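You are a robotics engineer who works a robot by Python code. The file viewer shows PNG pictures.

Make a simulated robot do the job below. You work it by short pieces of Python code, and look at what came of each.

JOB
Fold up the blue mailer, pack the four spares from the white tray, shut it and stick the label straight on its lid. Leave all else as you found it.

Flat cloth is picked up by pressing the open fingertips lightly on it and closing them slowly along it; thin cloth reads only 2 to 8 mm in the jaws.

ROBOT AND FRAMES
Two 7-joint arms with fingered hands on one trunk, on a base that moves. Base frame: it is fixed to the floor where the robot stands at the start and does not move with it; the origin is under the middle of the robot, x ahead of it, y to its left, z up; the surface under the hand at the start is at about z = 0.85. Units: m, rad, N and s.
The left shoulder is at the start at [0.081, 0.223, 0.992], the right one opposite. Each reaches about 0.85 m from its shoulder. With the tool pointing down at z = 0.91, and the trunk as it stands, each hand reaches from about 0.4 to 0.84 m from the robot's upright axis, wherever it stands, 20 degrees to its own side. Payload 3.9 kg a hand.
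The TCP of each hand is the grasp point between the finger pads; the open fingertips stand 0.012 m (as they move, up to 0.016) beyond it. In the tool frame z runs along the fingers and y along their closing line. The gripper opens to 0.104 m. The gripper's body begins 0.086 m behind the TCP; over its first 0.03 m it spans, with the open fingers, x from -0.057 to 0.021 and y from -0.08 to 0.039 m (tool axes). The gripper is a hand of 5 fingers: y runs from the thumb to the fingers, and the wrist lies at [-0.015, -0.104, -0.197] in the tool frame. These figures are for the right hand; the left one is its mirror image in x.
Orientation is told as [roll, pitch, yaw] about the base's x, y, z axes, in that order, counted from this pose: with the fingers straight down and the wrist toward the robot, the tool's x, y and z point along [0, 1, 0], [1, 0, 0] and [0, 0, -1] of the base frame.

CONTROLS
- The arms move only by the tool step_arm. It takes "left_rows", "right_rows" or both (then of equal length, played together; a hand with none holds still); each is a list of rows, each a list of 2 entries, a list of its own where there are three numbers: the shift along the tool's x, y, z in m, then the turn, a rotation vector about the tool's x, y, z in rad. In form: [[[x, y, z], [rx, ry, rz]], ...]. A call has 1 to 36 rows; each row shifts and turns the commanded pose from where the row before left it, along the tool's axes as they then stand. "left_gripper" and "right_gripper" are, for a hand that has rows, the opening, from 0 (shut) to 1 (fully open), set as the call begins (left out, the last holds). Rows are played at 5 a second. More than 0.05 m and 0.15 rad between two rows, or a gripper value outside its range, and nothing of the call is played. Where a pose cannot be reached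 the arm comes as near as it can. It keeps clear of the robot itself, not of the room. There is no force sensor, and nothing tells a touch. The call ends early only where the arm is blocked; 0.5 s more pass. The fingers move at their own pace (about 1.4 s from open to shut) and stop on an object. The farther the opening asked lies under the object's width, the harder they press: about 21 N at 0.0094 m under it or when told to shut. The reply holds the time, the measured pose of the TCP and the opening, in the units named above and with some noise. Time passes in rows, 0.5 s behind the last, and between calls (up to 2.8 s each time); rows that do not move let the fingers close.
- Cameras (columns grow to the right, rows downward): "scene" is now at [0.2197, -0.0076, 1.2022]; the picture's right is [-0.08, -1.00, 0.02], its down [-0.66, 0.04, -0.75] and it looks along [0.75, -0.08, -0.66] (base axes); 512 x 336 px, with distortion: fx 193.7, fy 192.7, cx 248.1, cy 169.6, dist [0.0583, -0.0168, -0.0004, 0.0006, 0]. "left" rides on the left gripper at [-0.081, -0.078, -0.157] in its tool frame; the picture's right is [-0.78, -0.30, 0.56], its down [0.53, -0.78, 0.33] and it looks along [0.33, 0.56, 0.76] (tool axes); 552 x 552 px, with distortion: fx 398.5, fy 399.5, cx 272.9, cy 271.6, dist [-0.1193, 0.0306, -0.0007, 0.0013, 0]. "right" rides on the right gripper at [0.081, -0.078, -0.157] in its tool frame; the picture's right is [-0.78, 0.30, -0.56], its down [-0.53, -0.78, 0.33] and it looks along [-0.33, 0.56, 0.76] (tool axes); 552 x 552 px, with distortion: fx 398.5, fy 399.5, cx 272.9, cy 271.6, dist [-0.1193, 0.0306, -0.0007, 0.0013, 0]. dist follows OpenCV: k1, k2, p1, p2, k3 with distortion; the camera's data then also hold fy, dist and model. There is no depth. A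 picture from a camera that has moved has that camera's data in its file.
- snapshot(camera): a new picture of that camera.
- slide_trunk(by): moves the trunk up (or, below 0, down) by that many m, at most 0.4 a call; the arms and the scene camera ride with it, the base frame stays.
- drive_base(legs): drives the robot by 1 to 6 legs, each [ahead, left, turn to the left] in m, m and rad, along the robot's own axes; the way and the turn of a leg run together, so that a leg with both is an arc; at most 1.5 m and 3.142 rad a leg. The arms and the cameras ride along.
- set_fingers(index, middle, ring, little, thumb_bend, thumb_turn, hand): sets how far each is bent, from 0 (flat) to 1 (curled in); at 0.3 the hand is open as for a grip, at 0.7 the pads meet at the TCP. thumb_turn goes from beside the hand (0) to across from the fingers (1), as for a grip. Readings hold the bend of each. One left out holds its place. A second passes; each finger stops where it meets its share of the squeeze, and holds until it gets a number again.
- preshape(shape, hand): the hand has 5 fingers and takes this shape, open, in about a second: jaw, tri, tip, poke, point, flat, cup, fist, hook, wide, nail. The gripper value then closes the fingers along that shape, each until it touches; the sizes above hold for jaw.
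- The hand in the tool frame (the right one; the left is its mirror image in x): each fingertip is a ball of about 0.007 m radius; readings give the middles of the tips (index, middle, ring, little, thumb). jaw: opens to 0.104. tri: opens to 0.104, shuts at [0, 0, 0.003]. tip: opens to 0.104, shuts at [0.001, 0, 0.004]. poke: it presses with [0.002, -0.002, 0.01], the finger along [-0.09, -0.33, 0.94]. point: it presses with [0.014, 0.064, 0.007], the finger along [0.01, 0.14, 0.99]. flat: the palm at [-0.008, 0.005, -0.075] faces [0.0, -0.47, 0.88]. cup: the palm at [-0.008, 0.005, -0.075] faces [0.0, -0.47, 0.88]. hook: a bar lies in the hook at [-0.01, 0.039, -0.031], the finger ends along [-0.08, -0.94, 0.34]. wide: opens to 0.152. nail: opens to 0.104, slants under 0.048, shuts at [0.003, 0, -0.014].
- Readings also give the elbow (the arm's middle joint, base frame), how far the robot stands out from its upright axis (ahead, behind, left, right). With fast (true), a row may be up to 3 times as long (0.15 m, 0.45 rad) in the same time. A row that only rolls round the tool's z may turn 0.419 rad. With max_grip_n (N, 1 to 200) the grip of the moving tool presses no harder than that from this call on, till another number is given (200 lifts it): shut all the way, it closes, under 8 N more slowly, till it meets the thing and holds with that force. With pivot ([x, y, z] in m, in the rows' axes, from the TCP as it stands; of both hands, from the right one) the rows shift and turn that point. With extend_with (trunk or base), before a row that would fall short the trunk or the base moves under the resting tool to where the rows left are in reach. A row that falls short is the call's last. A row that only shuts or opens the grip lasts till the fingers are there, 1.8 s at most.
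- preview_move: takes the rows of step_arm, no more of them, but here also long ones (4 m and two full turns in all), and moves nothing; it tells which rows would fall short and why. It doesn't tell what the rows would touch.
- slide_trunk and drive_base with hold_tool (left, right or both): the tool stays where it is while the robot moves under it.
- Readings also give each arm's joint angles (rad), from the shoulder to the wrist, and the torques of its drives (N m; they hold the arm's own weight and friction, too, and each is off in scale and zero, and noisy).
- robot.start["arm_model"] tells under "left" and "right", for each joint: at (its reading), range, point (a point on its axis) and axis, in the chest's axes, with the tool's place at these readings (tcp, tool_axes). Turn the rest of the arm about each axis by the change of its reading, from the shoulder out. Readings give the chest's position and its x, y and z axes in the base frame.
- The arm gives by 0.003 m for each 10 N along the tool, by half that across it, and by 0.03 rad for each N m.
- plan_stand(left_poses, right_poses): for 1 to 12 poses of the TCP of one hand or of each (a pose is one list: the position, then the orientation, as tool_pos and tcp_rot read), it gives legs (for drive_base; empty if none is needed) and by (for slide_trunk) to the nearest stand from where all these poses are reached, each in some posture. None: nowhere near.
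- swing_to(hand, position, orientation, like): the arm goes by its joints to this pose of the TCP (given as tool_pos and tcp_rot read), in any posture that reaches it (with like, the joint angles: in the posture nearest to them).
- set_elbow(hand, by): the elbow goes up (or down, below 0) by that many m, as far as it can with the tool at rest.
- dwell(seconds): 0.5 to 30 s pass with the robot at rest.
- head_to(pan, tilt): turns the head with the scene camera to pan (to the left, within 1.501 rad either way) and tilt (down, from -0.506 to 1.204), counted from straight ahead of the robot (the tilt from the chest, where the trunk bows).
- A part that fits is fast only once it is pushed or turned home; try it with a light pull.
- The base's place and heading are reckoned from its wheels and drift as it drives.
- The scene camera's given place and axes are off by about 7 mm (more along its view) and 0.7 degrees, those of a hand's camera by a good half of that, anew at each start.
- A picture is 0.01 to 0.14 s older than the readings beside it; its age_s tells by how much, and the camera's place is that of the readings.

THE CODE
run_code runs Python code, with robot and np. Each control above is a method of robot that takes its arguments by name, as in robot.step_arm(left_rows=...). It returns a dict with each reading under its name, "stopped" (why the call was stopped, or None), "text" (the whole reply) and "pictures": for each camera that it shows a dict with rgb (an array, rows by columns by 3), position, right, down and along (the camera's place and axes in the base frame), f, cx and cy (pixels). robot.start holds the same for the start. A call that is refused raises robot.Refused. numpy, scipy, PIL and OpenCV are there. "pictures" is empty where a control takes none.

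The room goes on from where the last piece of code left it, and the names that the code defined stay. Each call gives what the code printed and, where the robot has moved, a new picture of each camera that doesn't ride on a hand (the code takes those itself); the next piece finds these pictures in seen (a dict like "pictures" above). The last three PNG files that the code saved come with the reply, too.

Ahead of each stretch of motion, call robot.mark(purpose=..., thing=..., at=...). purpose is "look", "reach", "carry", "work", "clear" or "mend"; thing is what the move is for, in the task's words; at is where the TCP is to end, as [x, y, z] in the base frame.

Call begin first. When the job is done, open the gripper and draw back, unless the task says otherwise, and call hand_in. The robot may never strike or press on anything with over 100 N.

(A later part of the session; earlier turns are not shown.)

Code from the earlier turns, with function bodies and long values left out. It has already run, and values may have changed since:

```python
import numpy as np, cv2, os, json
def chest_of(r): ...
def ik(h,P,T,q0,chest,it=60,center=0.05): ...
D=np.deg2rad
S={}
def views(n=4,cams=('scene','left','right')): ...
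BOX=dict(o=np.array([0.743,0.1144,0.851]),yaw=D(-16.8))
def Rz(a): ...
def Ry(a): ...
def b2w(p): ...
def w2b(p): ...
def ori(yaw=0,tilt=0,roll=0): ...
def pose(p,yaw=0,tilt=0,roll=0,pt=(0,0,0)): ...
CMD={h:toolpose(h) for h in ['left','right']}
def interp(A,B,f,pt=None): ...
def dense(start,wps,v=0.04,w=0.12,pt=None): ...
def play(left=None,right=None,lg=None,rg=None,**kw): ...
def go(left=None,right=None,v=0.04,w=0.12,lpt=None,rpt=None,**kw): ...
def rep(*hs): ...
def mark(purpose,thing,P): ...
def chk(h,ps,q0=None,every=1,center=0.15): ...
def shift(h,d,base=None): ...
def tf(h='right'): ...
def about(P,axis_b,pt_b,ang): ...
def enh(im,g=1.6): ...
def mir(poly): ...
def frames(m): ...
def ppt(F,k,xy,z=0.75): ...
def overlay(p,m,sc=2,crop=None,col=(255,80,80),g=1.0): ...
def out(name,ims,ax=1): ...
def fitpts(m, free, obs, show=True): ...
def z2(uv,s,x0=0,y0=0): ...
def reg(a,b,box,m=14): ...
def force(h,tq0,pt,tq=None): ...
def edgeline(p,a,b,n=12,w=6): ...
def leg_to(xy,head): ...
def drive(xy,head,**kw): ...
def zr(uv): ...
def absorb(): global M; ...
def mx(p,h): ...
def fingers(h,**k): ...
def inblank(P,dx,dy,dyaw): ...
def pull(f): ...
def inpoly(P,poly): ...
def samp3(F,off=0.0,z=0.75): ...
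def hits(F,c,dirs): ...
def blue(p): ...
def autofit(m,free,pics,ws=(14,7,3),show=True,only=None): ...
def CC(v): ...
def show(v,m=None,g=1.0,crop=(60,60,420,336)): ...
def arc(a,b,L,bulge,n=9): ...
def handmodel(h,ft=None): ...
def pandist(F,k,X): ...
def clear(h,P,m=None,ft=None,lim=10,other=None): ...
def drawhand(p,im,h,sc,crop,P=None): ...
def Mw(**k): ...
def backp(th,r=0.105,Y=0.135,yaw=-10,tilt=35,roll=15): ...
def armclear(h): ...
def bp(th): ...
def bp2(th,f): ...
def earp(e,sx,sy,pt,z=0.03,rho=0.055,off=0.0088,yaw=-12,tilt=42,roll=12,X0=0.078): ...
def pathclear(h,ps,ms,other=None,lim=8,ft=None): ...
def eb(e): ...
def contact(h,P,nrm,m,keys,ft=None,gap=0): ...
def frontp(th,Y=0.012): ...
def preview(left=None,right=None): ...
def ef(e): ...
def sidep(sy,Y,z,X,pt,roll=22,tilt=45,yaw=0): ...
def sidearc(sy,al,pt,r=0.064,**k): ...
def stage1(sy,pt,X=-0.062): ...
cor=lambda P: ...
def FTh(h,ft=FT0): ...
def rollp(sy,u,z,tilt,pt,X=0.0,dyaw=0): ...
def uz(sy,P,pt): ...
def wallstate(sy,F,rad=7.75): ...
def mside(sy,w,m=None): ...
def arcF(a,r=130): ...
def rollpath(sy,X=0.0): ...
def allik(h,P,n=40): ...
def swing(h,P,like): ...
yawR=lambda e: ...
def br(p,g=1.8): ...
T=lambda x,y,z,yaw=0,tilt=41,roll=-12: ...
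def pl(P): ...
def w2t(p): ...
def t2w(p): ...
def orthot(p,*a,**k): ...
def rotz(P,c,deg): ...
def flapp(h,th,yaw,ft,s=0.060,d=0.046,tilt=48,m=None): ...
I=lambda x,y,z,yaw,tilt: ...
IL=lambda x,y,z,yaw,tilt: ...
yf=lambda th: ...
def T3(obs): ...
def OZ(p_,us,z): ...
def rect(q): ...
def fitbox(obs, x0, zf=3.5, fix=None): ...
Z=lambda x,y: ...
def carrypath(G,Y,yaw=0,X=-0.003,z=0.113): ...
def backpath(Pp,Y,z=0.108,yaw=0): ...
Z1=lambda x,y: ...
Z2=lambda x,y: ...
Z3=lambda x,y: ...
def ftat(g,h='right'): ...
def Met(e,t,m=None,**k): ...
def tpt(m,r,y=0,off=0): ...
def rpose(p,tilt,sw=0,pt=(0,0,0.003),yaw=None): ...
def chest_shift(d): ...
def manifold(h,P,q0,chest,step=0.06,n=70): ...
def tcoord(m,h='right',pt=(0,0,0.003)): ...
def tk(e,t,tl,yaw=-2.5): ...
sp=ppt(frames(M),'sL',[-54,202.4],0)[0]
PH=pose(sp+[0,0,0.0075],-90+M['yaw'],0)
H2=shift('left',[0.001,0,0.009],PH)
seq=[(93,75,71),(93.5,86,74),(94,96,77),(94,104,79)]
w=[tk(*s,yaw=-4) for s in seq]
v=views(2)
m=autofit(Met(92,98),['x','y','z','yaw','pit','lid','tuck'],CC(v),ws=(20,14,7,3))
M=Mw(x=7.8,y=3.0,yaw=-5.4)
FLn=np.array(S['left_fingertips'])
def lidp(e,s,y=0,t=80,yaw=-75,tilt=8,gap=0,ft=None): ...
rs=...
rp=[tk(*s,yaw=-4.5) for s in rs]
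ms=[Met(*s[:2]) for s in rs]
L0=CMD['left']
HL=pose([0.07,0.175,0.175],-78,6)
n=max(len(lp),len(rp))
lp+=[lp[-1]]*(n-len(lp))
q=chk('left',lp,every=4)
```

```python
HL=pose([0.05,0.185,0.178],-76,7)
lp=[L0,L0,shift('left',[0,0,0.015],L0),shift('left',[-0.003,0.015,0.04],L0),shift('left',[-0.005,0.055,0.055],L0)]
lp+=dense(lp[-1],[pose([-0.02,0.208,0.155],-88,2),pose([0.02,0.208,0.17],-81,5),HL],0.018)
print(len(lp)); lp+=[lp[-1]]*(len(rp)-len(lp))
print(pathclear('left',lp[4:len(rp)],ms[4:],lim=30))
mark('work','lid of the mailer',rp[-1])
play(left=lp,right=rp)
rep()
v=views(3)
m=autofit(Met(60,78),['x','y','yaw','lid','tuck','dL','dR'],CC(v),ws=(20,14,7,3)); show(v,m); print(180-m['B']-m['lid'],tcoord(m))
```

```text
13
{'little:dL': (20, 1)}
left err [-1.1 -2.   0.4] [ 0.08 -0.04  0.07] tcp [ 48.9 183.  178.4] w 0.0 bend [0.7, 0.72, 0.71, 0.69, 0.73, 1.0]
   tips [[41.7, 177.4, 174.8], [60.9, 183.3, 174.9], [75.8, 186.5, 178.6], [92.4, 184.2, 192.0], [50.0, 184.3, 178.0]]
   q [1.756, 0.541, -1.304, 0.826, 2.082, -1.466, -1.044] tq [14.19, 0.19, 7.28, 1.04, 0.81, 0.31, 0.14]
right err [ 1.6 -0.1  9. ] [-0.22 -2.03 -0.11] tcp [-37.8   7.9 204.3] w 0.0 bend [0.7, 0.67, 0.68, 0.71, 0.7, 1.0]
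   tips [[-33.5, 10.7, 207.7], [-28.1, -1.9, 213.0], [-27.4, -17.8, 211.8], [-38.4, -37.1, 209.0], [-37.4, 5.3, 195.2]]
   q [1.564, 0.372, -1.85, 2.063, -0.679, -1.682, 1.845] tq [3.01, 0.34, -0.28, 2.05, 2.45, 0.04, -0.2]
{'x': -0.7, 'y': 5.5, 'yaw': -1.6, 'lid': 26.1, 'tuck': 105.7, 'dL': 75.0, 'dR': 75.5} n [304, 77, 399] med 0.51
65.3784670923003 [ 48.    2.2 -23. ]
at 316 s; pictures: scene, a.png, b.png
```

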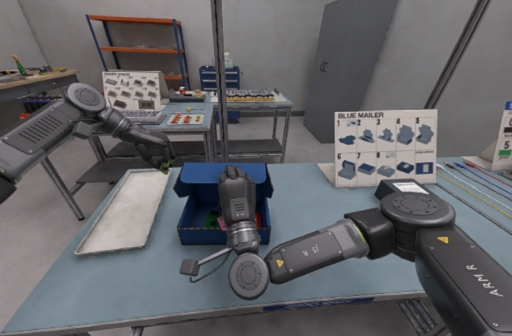

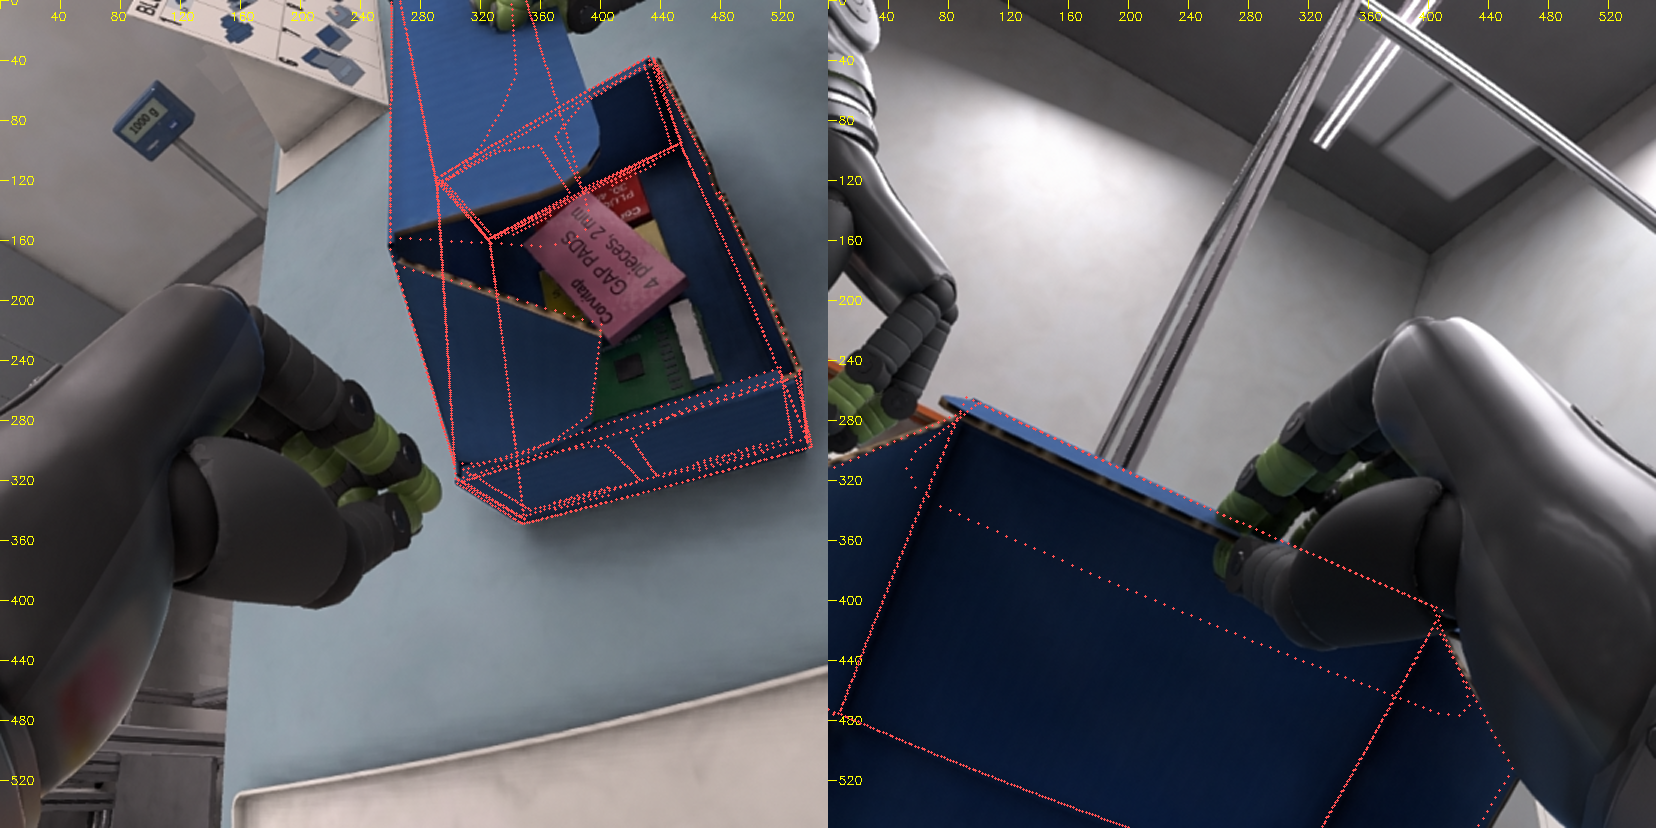

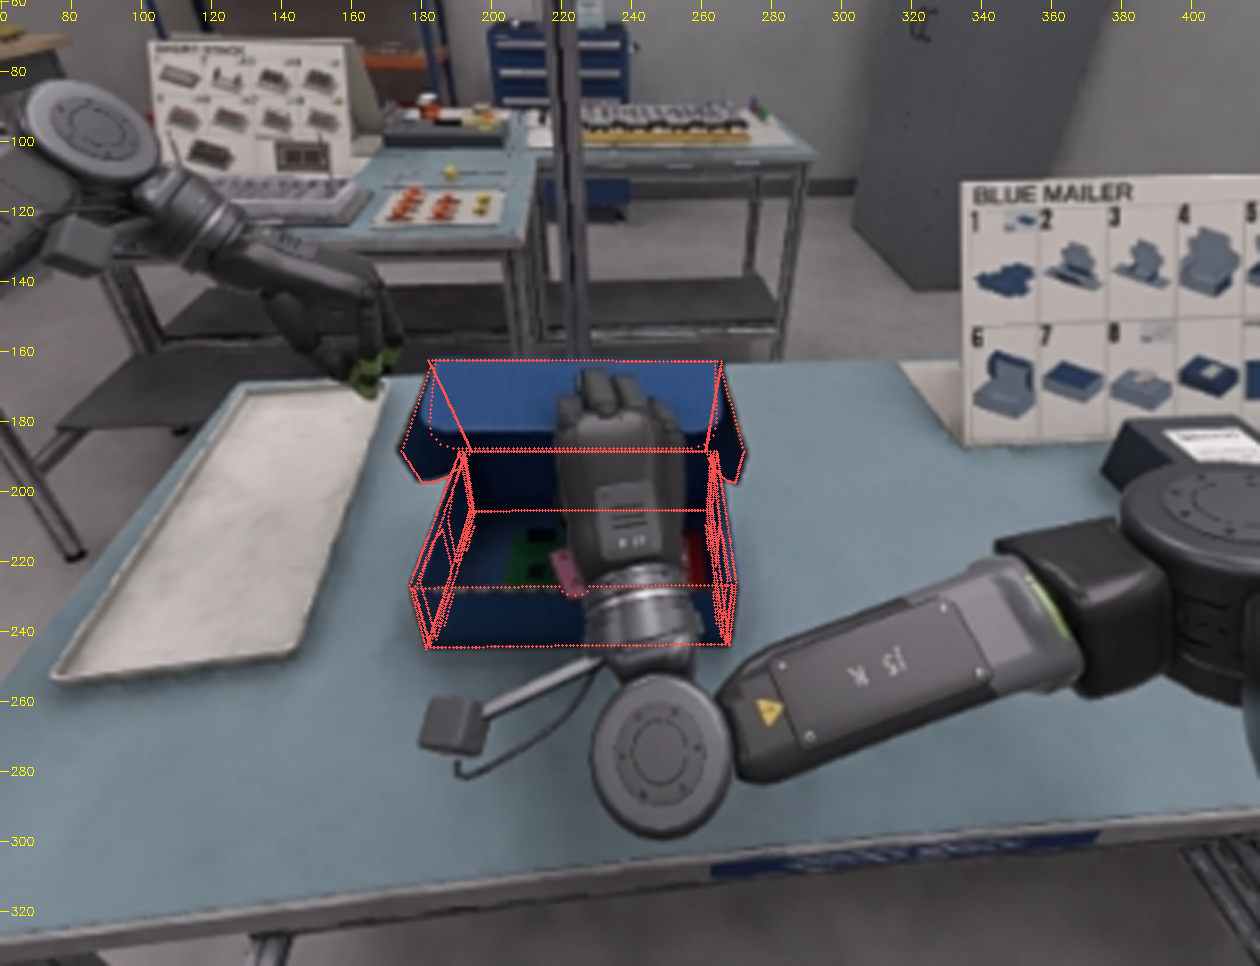

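```python
v=views(6)
m=autofit(Met(65,80,x=-0.7,y=5.5,yaw=-1.6,dL=75,dR=76),['x','y','z','yaw','pit','B','lid','tuck','dL','dR'],CC(v),ws=(7,3)); print(180-m['B']-m['lid'],tcoord(m))
def G_(im,g=0.55): return (255*(im/255.)**g).astype(np.uint8)
out('a.png',cv2.resize(G_(v['left']['rgb'][150:370,250:470]),None,fx=5,fy=5,interpolation=cv2.INTER_CUBIC))
out('b.png',cv2.resize(G_(v['right']['rgb'][260:552,0:552],0.45),None,fx=2.6,fy=2.6,interpolation=cv2.INTER_CUBIC))
out('c.png',cv2.resize(G_(v['scene']['rgb'][150:255,165:285],0.6),None,fx=10,fy=10,interpolation=cv2.INTER_CUBIC))
```

```text
{'x': 0.3, 'y': 5.4, 'z': -0.6, 'yaw': -1.8, 'pit': -0.4, 'B': 90.0, 'lid': 23.8, 'tuck': 81.3, 'dL': 76.0, 'dR': 77.4} n [318, 79, 406] med 0.31
66.20173837655562 [52.9  2.1 -0.2]
at 316 s; pictures: a.png, b.png, c.png
```

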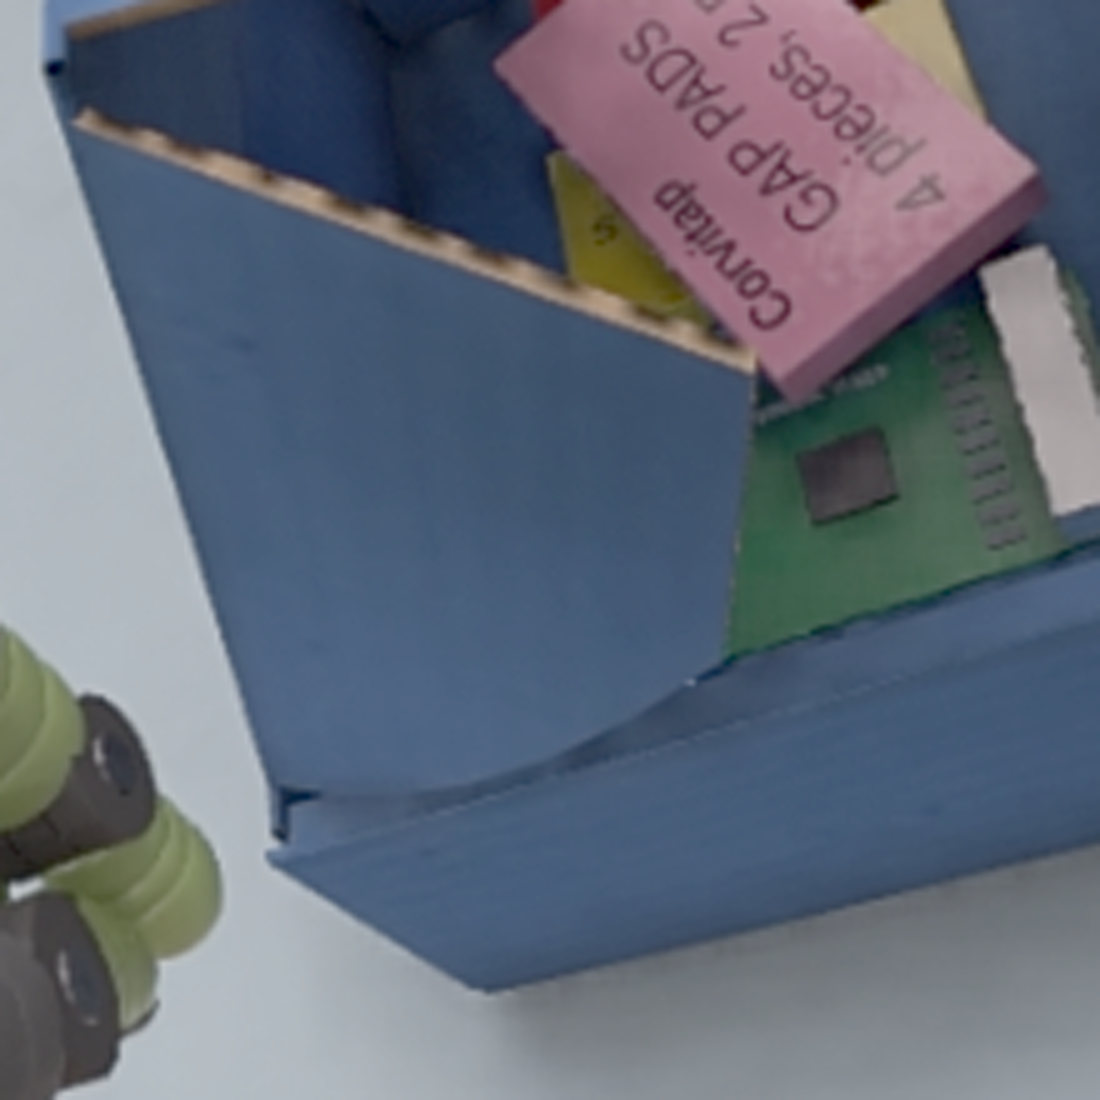

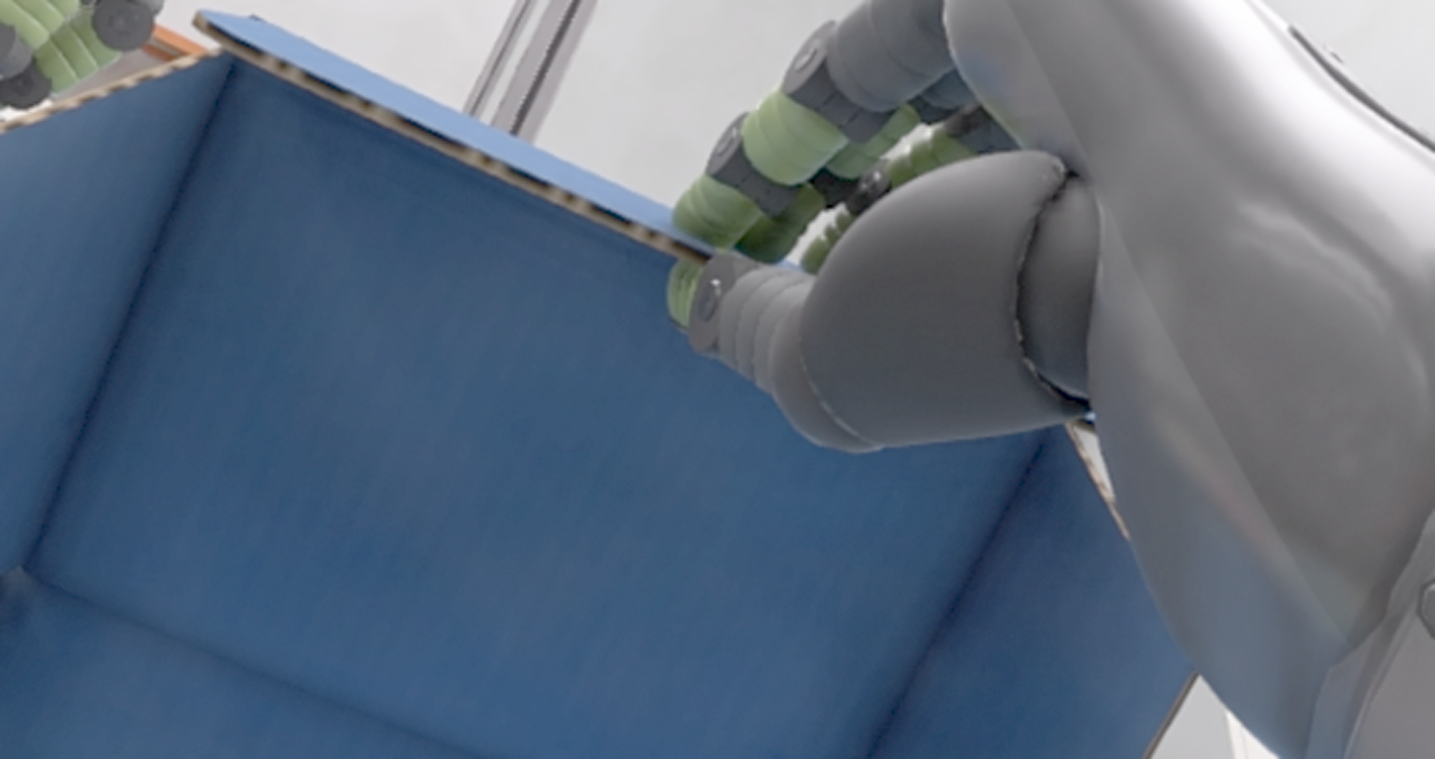

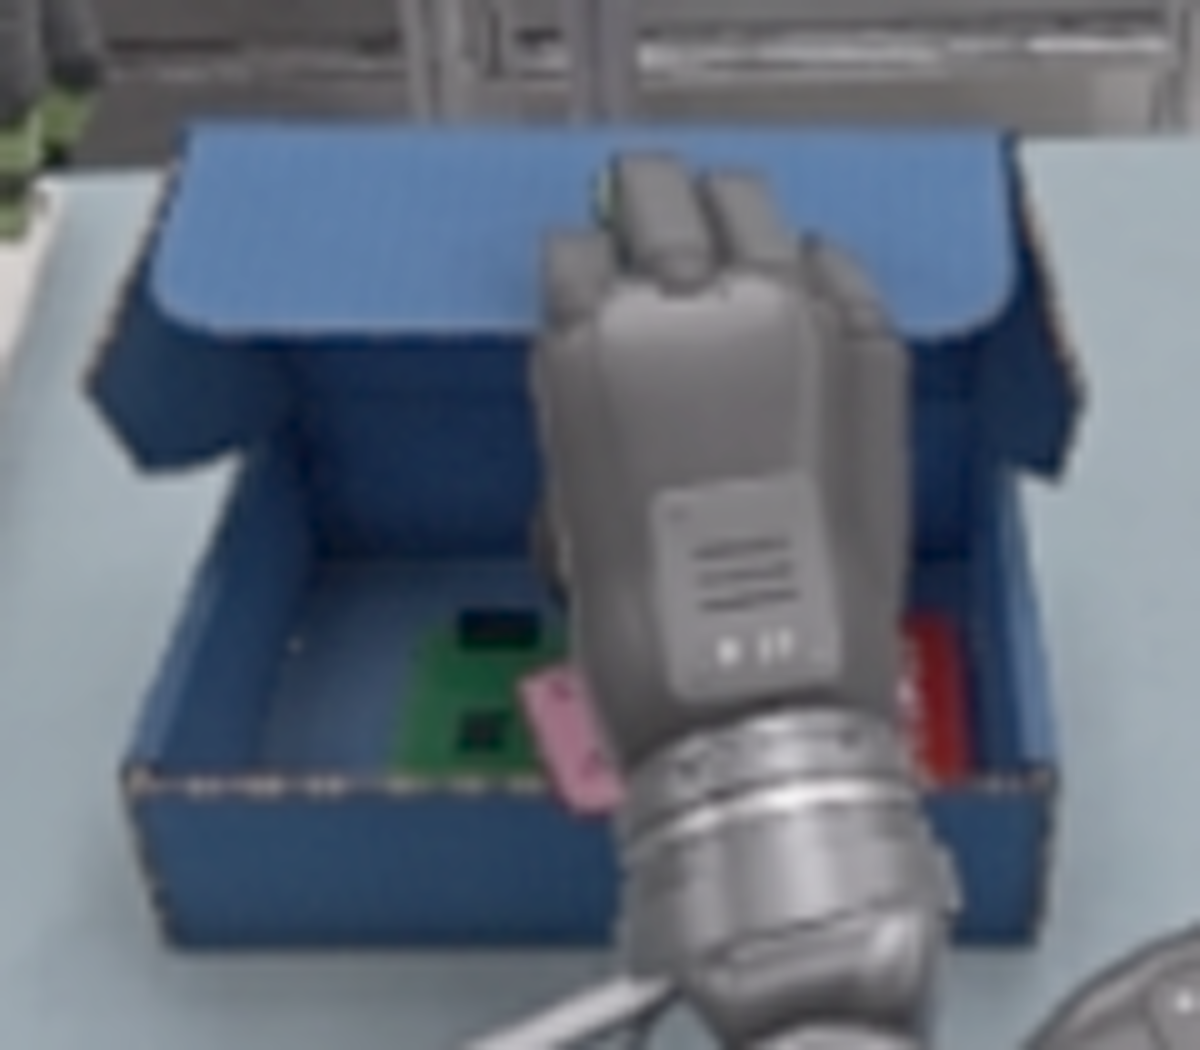

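```python
M=Mw(x=0.0,y=5.2,yaw=-1.7,B=89,dL=74,dR=78); R_,Y_=52,2
FLn=np.array(S['left_fingertips'])
def flp(h,e,th,T,ft,s=95,d=48,t=80):
    sy=1 if h=='left' else -1; k='dL' if sy>0 else 'dR'; mm=Met(e,t); mm[k]=th; F=frames(mm)
    c=ppt(F,k,[155.5+s,sy*(112.5+d)],0)[0]; n=-F[k][0][:,2]
    P=(b2w(c+n*0.006)-T@ft[0],T); P,dd=contact(h,P,n,mm,[k],ft); return P,mm,dd
def oriS(yaw,tilt,sw): return ori(yaw,tilt,0)@Ry(D(sw))
RP=tk(70,80,76,yaw=-2)
for yaw,tilt,sw in [(-75,30,0),(-60,35,-10),(-60,45,0),(-45,35,-20),(-45,45,-15),(-30,30,-30),(-30,40,-25),(-15,20,-40)]:
    T=oriS(yaw,tilt,sw); s='%s z%s '%((yaw,tilt,sw),np.round(T[:,2]@Rz(BOX['yaw']),2))
    for e,th in [(70,88),(52,88),(70,120)]:
        P,mm,dd=flp('left',e,th,T,FLn,s=105,d=42)
        cl={k:d for k,d in clear('left',P,mm,lim=14,other=tk(e,80,76,yaw=-2)).items() if not k.endswith('tip:dL')}
        q,er,mg,pts=ik('left',P[0],P[1],S['left_joint angles'],chest_of(S),it=80,center=0.15)
        s+='\n    %s dd %.0f m %.2f q567 %s elb %.2f %s'%((e,th),dd*1000,mg,np.round(q[4:],1),w2b(pts[3])[2],dict(list(cl.items())[:4]))
    print(s)
```

```text
(-75, 30, 0) z[ 0.13 -0.48 -0.87] 
    (70, 88) dd 1 m 0.67 q567 [ 1.9 -1.3 -0.9] elb 0.16 {'index:dL': 0, 'middle:dL': 7, 'ring:lid': 10, 'index:tuck': 10}
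    (52, 88) dd 1 m 0.72 q567 [ 1.9 -1.3 -0.9] elb 0.13 {'index:dL': 0, 'index:lid': 7, 'middle:dL': 7, 'middle:lid': 9}
    (70, 120) dd 15 m 0.70 q567 [ 1.9 -1.3 -0.9] elb 0.15 {'ring:lid': -1, 'index:tuck': -1, 'ring:dL': 0, 'middle:dL': 5}
(-60, 35, -10) z[ 0.13 -0.58 -0.81] 
    (70, 88) dd -0 m 0.81 q567 [ 1.9 -1.2 -0.7] elb 0.13 {'index:dL': 1, 'middle:dL': 11, 'other index-indextip': 114}
    (52, 88) dd -0 m 0.86 q567 [ 1.9 -1.2 -0.7] elb 0.11 {'index:dL': 1, 'middle:dL': 11, 'index:lid': 12, 'other index-indextip': 116}
    (70, 120) dd 5 m 0.85 q567 [ 1.9 -1.2 -0.7] elb 0.13 {'index:tuck': -2, 'ring:lid': -1, 'ring:dL': 0, 'index:dL': 1}
(-60, 45, 0) z[ 0.35 -0.61 -0.71] 
    (70, 88) dd -0 m 0.98 q567 [ 1.8 -1.  -0.8] elb 0.09 {'index:dL': 1, 'middle:dL': 13, 'other index-indextip': 114}
    (52, 88) dd -0 m 0.89 q567 [ 1.8 -0.9 -0.8] elb 0.07 {'index:dL': 2, 'middle:dL': 13, 'other index-indextip': 116}
    (70, 120) dd -0 m 0.95 q567 [ 1.8 -0.9 -0.8] elb 0.09 {'index:tuck': -3, 'index:dL': 0, 'ring:lid': 1, 'ring:dL': 2}
(-45, 35, -20) z[ 0.14 -0.62 -0.77] 
    (70, 88) dd -0 m 0.97 q567 [ 1.8 -1.  -0.5] elb 0.12 {'index:dL': 2, 'other index-indextip': 117}
    (52, 88) dd -0 m 0.96 q567 [ 1.9 -1.  -0.5] elb 0.10 {'index:dL': 2, 'other index-indextip': 118}
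    (70, 120) dd 2 m 1.02 q567 [ 1.8 -1.  -0.4] elb 0.12 {'index:dL': 0, 'index:tuck': 2, 'ring:lid': 4, 'middle:dL': 4}
(-45, 45, -15) z[ 0.3  -0.67 -0.68] 
    (70, 88) dd -0 m 0.95 q567 [ 1.8 -0.9 -0.6] elb 0.09 {'index:dL': 3, 'other index-indextip': 117}
    (52, 88) dd -0 m 0.87 q567 [ 1.8 -0.9 -0.6] elb 0.07 {'index:dL': 3, 'other index-indextip': 118}
    (70, 120) dd -0 m 0.93 q567 [ 1.8 -0.8 -0.6] elb 0.09 {'index:dL': 0, 'index:tuck': 3, 'middle:dL': 4, 'ring:lid': 6}
(-30, 30, -30) z[ 0.13 -0.65 -0.75] 
    (70, 88) dd -0 m 0.96 q567 [ 1.8 -0.9 -0.2] elb 0.14 {'index:dL': 3, 'other index-indextip': 119}
    (52, 88) dd -0 m 0.86 q567 [ 1.8 -0.8 -0.2] elb 0.13 {'index:dL': 3, 'other indextip-indextip': 119}
    (70, 120) dd 0 m 0.93 q567 [ 1.8 -0.8 -0.1] elb 0.15 {'index:dL': 0, 'index:lid': 6, 'index:tuck': 7, 'middle:dL': 7}
(-30, 40, -25) z[ 0.29 -0.66 -0.69] 
    (70, 88) dd -0 m 0.85 q567 [ 1.8 -0.7 -0.3] elb 0.12 {'index:dL': 3, 'other index-indextip': 119}
    (52, 88) dd -0 m 0.77 q567 [ 1.8 -0.6 -0.3] elb 0.11 {'index:dL': 4, 'other indextip-indextip': 119}
    (70, 120) dd -0 m 0.83 q567 [ 1.8 -0.6 -0.2] elb 0.14 {'index:dL': 0, 'index:tuck': 6, 'middle:dL': 8, 'ring:lid': 12}
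(-15, 20, -40) z[ 0.09 -0.69 -0.72] 
    (70, 88) dd -0 m 0.87 q567 [ 1.7 -0.7  0.3] elb 0.18 {'index:dL': 5, 'thumb:dL': 14, 'other indextip-thumbtip': 119}
    (52, 88) dd -0 m 0.78 q567 [ 1.7 -0.6  0.3] elb 0.18 {'index:dL': 5, 'thumb:dL': 14, 'other indextip-indextip': 119}
    (70, 120) dd -0 m 0.85 q567 [ 1.7 -0.7  0.4] elb 0.19 {'index:dL': 0, 'index:lid': 7, 'middle:dL': 11, 'other indextip-thumbtip': 98}
at 316 s; pictures: none, as the robot has not moved
```

```python
TL=oriS(-42,33,-22)
P74,_,_=flp('left',70,74,TL,FLn,s=105,d=42); P90,_,_=flp('left',70,90,TL,FLn,s=105,d=42)
Pa=shift('left',[0,0.016,0],P74)
mid=interp(CMD['left'],Pa,0.5); mid=shift('left',[0,0.012,0.004],mid)
lp=dense(CMD['left'],[mid,Pa],0.02,0.13)+dense(Pa,[P74,P90],0.007)
RP=tk(69.5,80,76,yaw=-2.5)
rp=dense(CMD['right'],[RP],0.007)
print(len(lp),len(rp),np.round(w2b(RP[0])*1000,1),np.round(w2b(P90[0])*1000,1))
print(pathclear('left',lp[:-4],Met(69,80,dL=74),lim=20,other=RP))
mark('mend','left dust flap of the lid',P90)
play(left=lp,right=rp)
rep()
v=views(3)
m=autofit(Met(69.5,80,dL=89,dR=78),['x','y','yaw','lid','tuck','dL','dR'],CC(v),ws=(14,7,3)); show(v,m); print(180-m['B']-m['lid'],tcoord(m))
```

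```text
11 4 [-27.1   7.1 212.7] [ 12.8 133.1 159.7]
{'indextip:dL': (11, 6), 'index:dL': (14, 6), 'thumbtip:dL': (20, 6), 'other': (137, 6, 'other index-indextip')}
left err [-1.1 -1.6  0.3] [-0.01 -0.08  0.01] tcp [ 11.7 131.5 160. ] w 0.0 bend [0.7, 0.72, 0.71, 0.71, 0.73, 1.0]
   tips [[7.9, 122.6, 161.3], [22.6, 134.4, 154.6], [34.6, 144.5, 153.1], [46.1, 159.8, 158.3], [12.2, 132.7, 158.8]]
   q [1.415, 0.897, -1.196, 1.482, 2.281, -0.719, -0.593] tq [11.12, 1.99, 9.64, 1.03, 0.82, 0.39, 0.07]
right err [-1.7  0.8  3.1] [-0.13 -0.71 -0.27] tcp [-28.8   7.9 215.8] w 0.0 bend [0.71, 0.69, 0.7, 0.71, 0.7, 1.0]
   tips [[-25.2, 10.9, 219.8], [-19.7, -1.5, 221.8], [-19.1, -19.3, 221.8], [-28.3, -36.9, 219.5], [-27.4, 5.1, 208.5]]
   q [1.585, 0.407, -1.82, 2.061, -0.634, -1.602, 1.866] tq [10.13, 1.04, 4.47, -1.45, 0.34, -0.57, -0.31]
{'x': -1.8, 'y': 5.0, 'yaw': -1.0, 'lid': 20.2, 'tuck': 79.6, 'dL': 94.9, 'dR': 80.4} n [280, 30, 394] med 0.39
70.77984572558135 [54.8  3.2 -0.9]
at 319 s; pictures: scene, a.png, b.png
```

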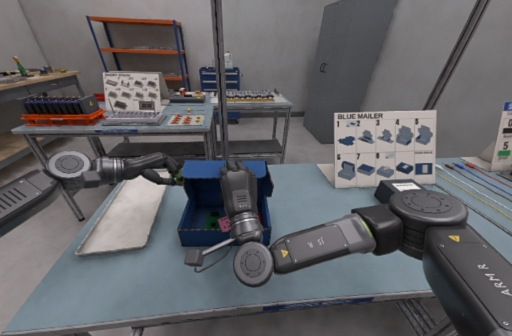

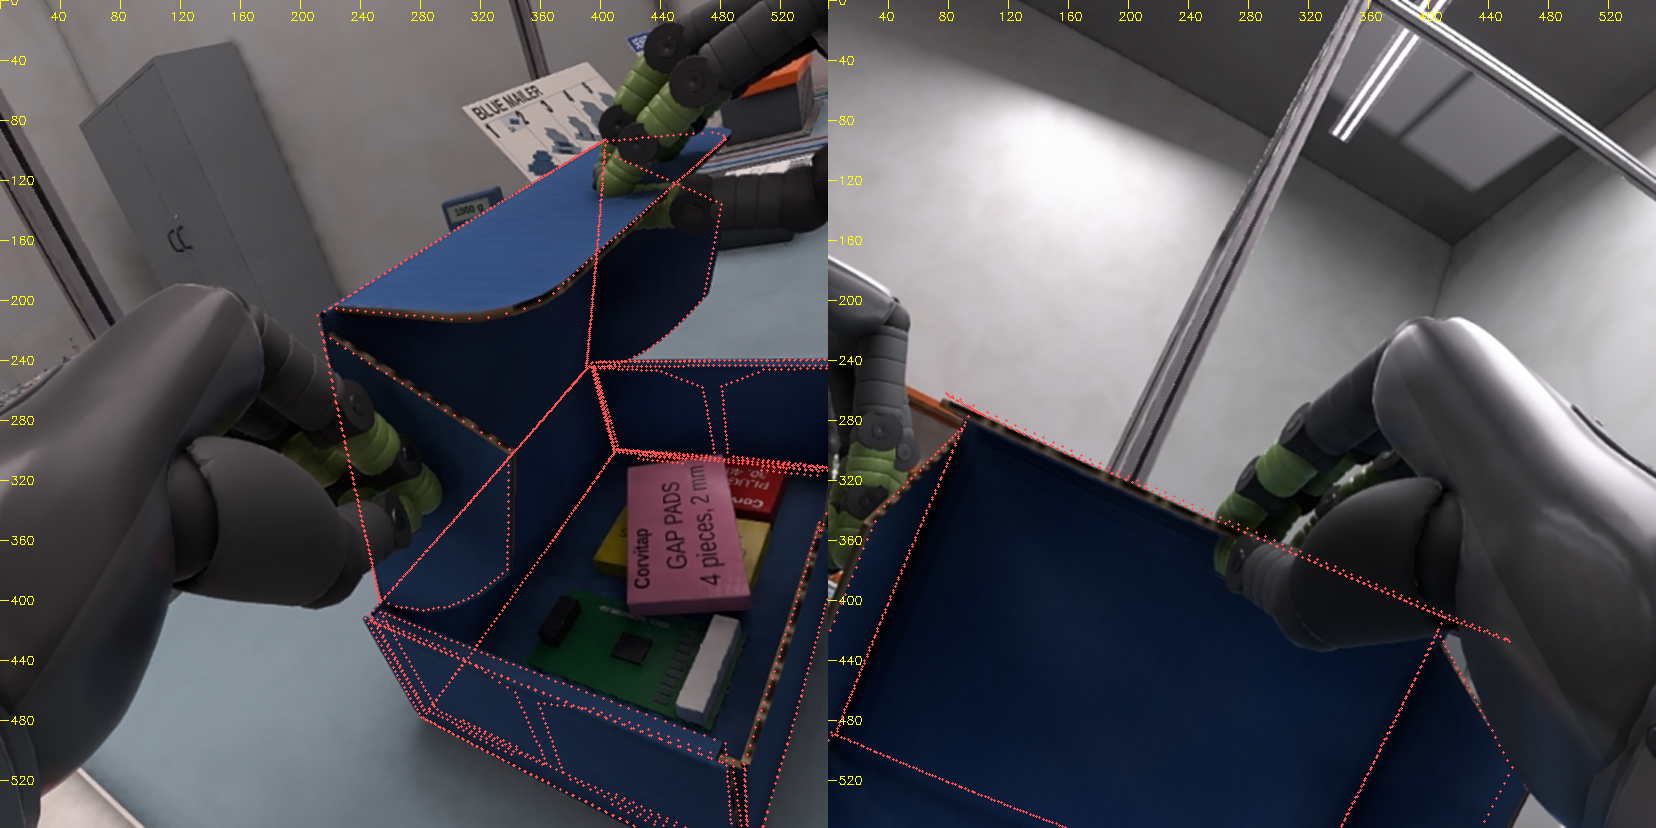

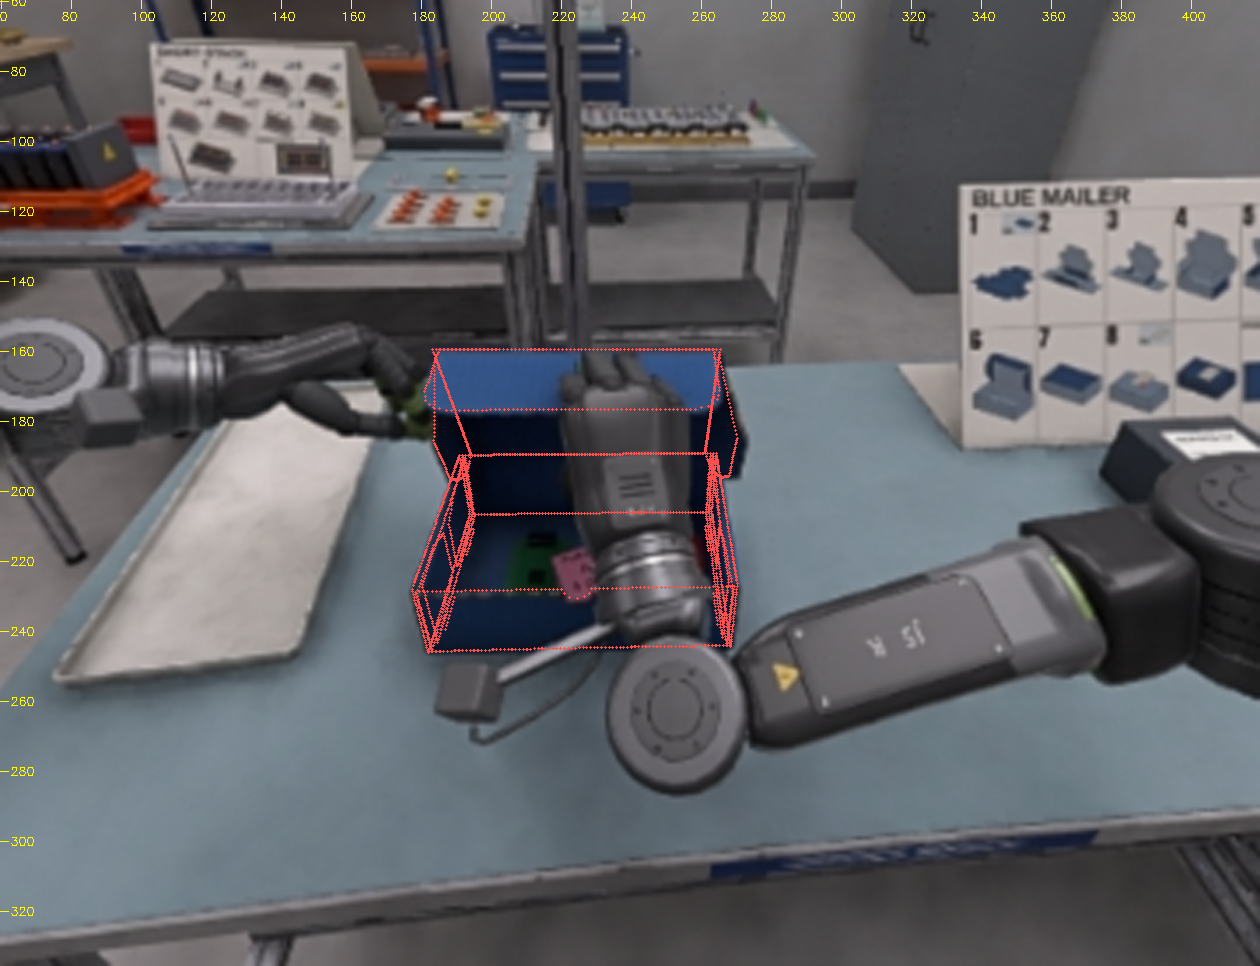

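```python
M=Mw(x=-1.5,y=5.0,yaw=-1.1); R_,Y_=54,3
def hinge(m=None):
    F=frames(m or M); return ppt(F,'B',[155.5,0])[0],F['base'][0][:,1]
def lidrot(P,de,keepT=True,pt=(0,0,0)):
    c,ax=hinge(); p=P[0]+P[1]@np.array(pt); Q=about((p,P[1]),ax,c,-de)
    T=P[1] if keepT else Q[1]; return Q[0]-T@np.array(pt),T
L0=CMD['left']; R0_=CMD['right']
es=[68,66,64,62.5]
lp=[lidrot(L0,70.5-e+(-1.0),pt=FLn[0]) for e in es]; rp=[tk(e,80,76,yaw=-2) for e in es]
print([np.round(w2b(P[0])*1000,1) for P in lp]); print([np.round(w2b(P[0])*1000,1) for P in rp])
mark('work','lid of the mailer',tk(52,80,76))
play(left=lp,right=rp)
rep()
v=views(3)
m=autofit(Met(64,80,dL=94,dR=79),['x','y','yaw','lid','tuck','dL','dR'],CC(v),ws=(14,7,3)); show(v,m); print(180-m['B']-m['lid'],tcoord(m))
```

```text
[array([ 10.7, 133.2, 157.8]), array([  7.8, 133.2, 155.2]), array([  5.1, 133.3, 152.4]), array([  3.1, 133.3, 150.3])]
[array([-34.1,   7.7, 209.5]), array([-38.6,   7.8, 205.5]), array([-43. ,   7.9, 201.4]), array([-46.2,   8. , 198.2])]
left err [ 0.5 -0.7 -0.3] [-0.01 -0.08  0.01] tcp [  3.6 132.7 150. ] w 0.0 bend [0.7, 0.72, 0.71, 0.71, 0.73, 1.0]
   tips [[-0.8, 124.1, 150.1], [14.5, 135.5, 144.6], [26.5, 145.7, 143.1], [38.0, 160.9, 148.3], [4.1, 133.8, 148.8]]
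   q [1.386, 0.927, -1.19, 1.531, 2.278, -0.693, -0.597] tq [11.15, 3.43, 9.96, 0.93, 0.92, 0.43, 0.02]
right err [ 0.8 -0.7  7.3] [-0.26 -1.92 -0.42] tcp [-45.4   7.3 205.5] w 0.0 bend [0.7, 0.67, 0.68, 0.71, 0.7, 1.0]
   tips [[-43.2, 16.2, 209.4], [-34.6, -1.9, 213.7], [-35.0, -19.6, 213.6], [-43.1, -37.2, 210.3], [-43.8, 4.5, 198.2]]
   q [1.566, 0.396, -1.859, 2.091, -0.689, -1.655, 1.859] tq [5.6, -1.04, 0.91, 2.21, 1.55, 0.74, -0.14]
{'x': -4.2, 'y': 4.9, 'yaw': -1.3, 'lid': 24.4, 'tuck': 84.8, 'dL': 94.7, 'dR': 75.9} n [296, 78, 404] med 0.36
66.56066623728532 [59.2  2.3 -5.2]
at 321 s; pictures: scene, a.png, b.png
```

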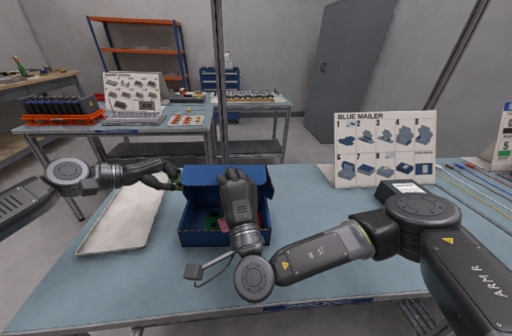

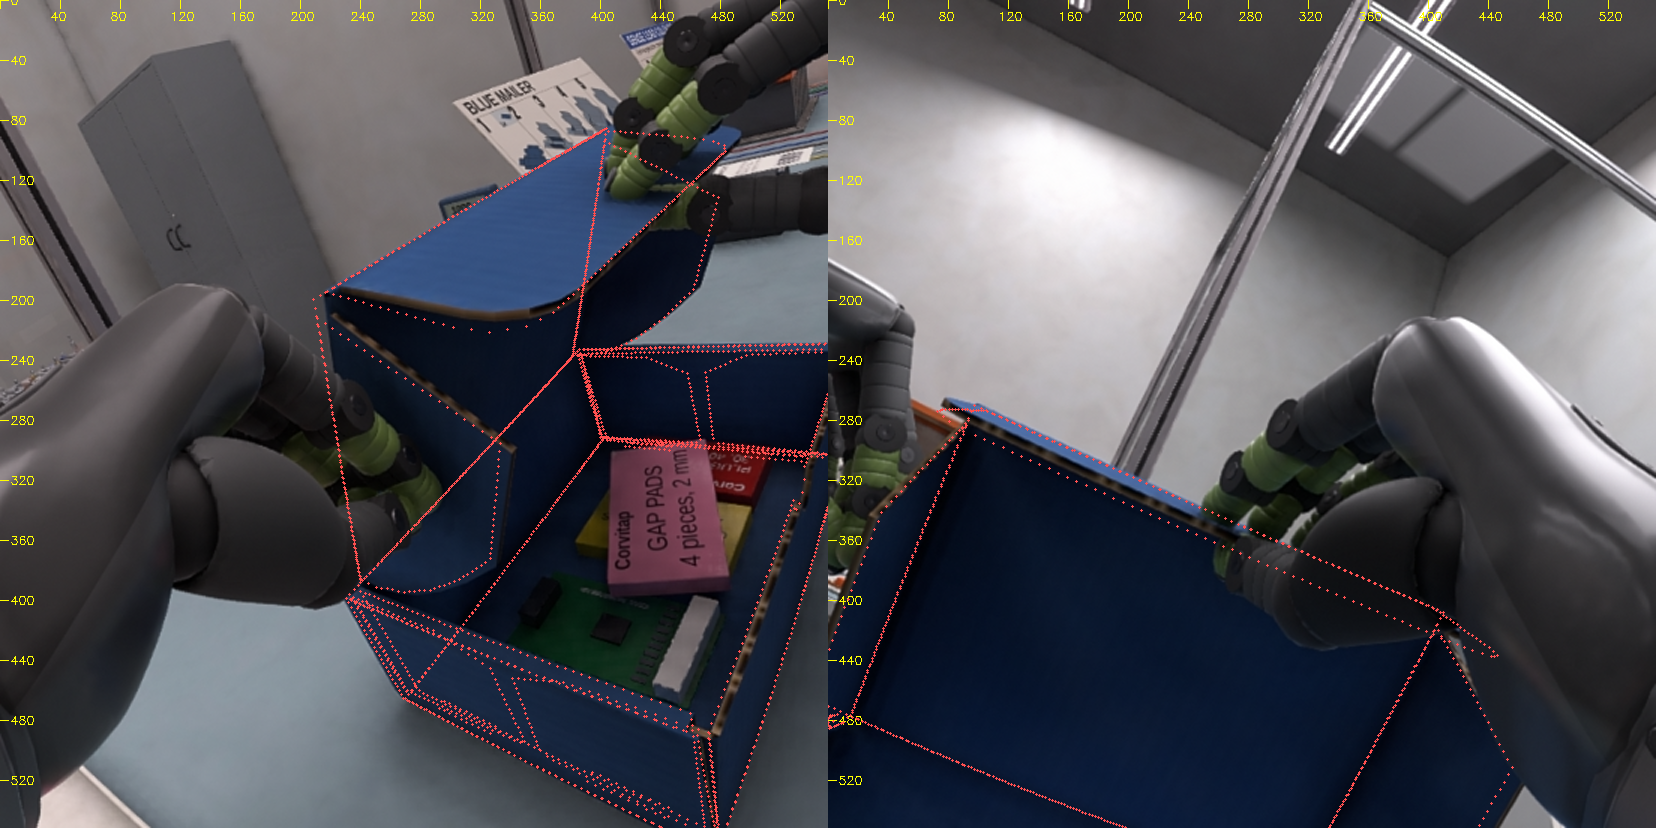

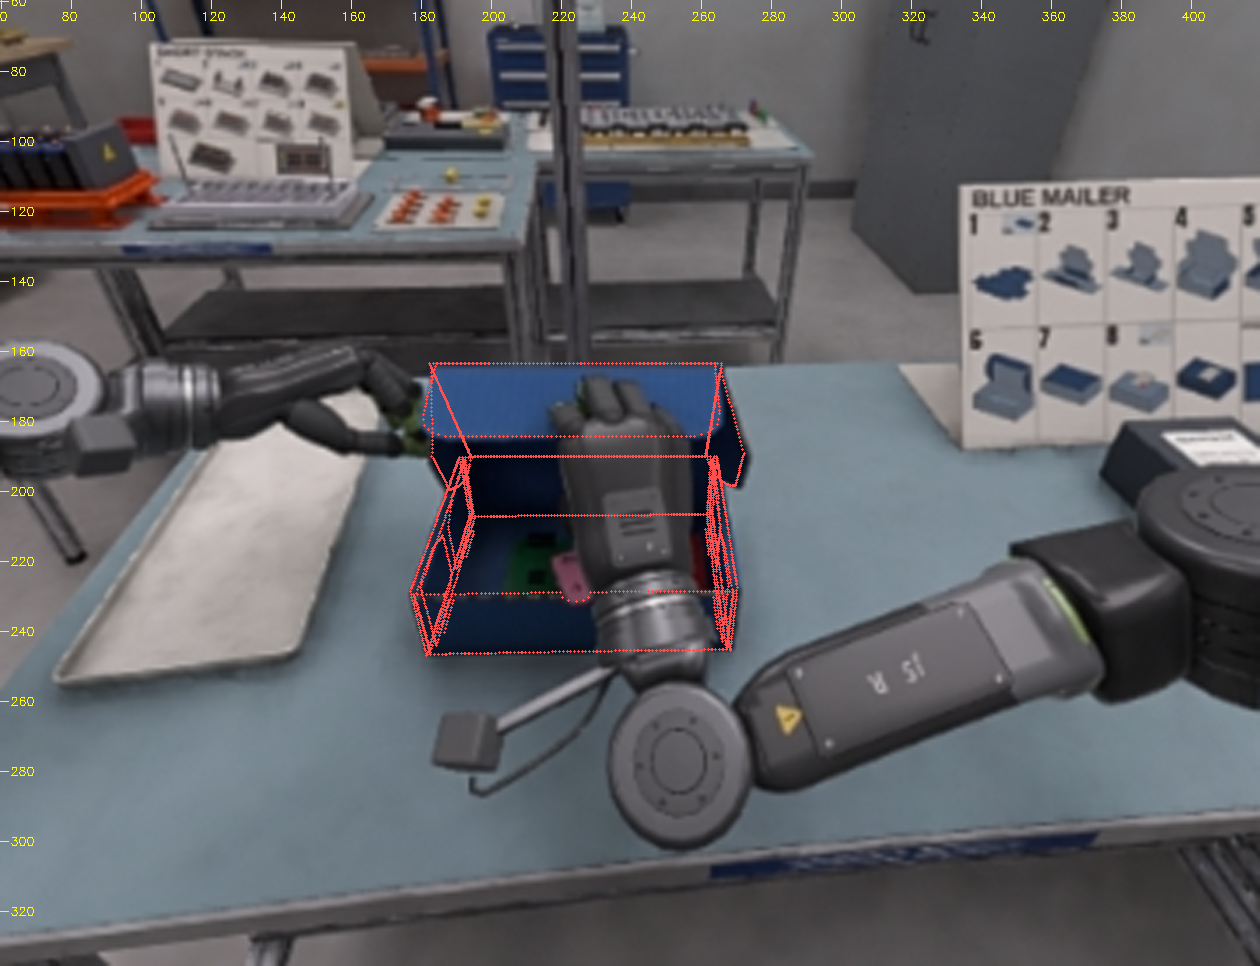

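```python
M=Mw(x=-4.0,y=4.9,yaw=-1.3); R_,Y_=56,3
RP=tk(71,81,76,yaw=-2)
for o in [(-42,33,-22),(-30,35,-32),(-25,38,-35),(-30,42,-30)]:
  for s_,d_ in [(95,48),(90,52),(105,52)]:
    P,mm,dd=flp('left',71.5,123,oriS(*o),FLn,s=s_,d=d_,t=81)
    q,er,mg,pts=ik('left',P[0],P[1],S['left_joint angles'],chest_of(S),it=80,center=0.15)
    print(o,s_,d_,'dd %.0f m %.2f'%(dd*1000,mg),np.round(q[4:],1),np.round(w2b(pts[5]),2),{k:d for k,d in clear('left',P,mm,lim=12,other=RP).items() if not k.endswith('tip:dL')})
```

```text
(-42, 33, -22) 95 48 dd 2 m 1.00 [ 1.8 -0.9 -0.4] [-0.07  0.3   0.24] {'index:dL': 2, 'ring:lid': 3, 'ring:dL': 3, 'middle:dL': 3, 'index:tuck': 4, 'middle:lid': 5, 'index:lid': 11, 'other index-indextip': 93}
(-42, 33, -22) 90 52 dd 2 m 0.99 [ 1.8 -0.9 -0.4] [-0.07  0.29  0.24] {'index:dL': 2, 'ring:lid': 3, 'ring:dL': 3, 'middle:dL': 3, 'index:tuck': 5, 'middle:lid': 6, 'other index-indextip': 93}
(-42, 33, -22) 105 52 dd 2 m 0.97 [ 1.8 -0.9 -0.3] [-0.07  0.29  0.25] {'index:tuck': -1, 'index:dL': 2, 'ring:lid': 3, 'ring:dL': 3, 'middle:dL': 3, 'middle:lid': 6, 'middle:tuck': 11, 'other index-indextip': 86}
(-30, 35, -32) 95 48 dd -0 m 0.93 [ 1.8 -0.8 -0.2] [-0.08  0.3   0.22] {'index:dL': 1, 'middle:dL': 5, 'ring:lid': 8, 'ring:dL': 8, 'middle:lid': 10, 'index:tuck': 12, 'other index-indextip': 95}
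(-30, 35, -32) 90 52 dd -0 m 0.92 [ 1.8 -0.8 -0.2] [-0.09  0.29  0.21] {'index:dL': 1, 'middle:dL': 5, 'ring:lid': 8, 'ring:dL': 8, 'middle:lid': 11, 'other index-indextip': 95}
(-30, 35, -32) 105 52 dd -0 m 0.90 [ 1.8 -0.8 -0.2] [-0.09  0.29  0.23] {'index:dL': 1, 'index:tuck': 5, 'middle:dL': 5, 'ring:lid': 8, 'ring:dL': 8, 'middle:lid': 11, 'other index-indextip': 88}
(-25, 38, -35) 95 48 dd -0 m 0.88 [ 1.8 -0.7 -0.2] [-0.1   0.29  0.21] {'index:dL': 2, 'middle:dL': 7, 'ring:dL': 10, 'ring:lid': 11, 'other index-indextip': 96}
(-25, 38, -35) 90 52 dd -0 m 0.87 [ 1.8 -0.7 -0.2] [-0.1   0.29  0.2 ] {'index:dL': 2, 'middle:dL': 7, 'ring:dL': 10, 'other index-indextip': 96}
(-25, 38, -35) 105 52 dd -0 m 0.84 [ 1.8 -0.6 -0.2] [-0.1   0.29  0.21] {'index:dL': 2, 'middle:dL': 7, 'index:tuck': 8, 'ring:dL': 10, 'other index-indextip': 88}
(-30, 42, -30) 95 48 dd -0 m 0.89 [ 1.8 -0.7 -0.3] [-0.1  0.3  0.2] {'index:dL': 2, 'middle:dL': 6, 'ring:dL': 8, 'ring:lid': 9, 'other index-indextip': 95}
(-30, 42, -30) 90 52 dd -0 m 0.88 [ 1.8 -0.7 -0.3] [-0.1   0.29  0.2 ] {'index:dL': 2, 'middle:dL': 6, 'ring:dL': 8, 'ring:lid': 11, 'other index-indextip': 95}
(-30, 42, -30) 105 52 dd -0 m 0.85 [ 1.8 -0.7 -0.3] [-0.1   0.29  0.21] {'index:dL': 2, 'index:tuck': 6, 'middle:dL': 6, 'ring:dL': 8, 'ring:lid': 11, 'other index-indextip': 88}
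at 321 s; pictures: none, as the robot has not moved
```

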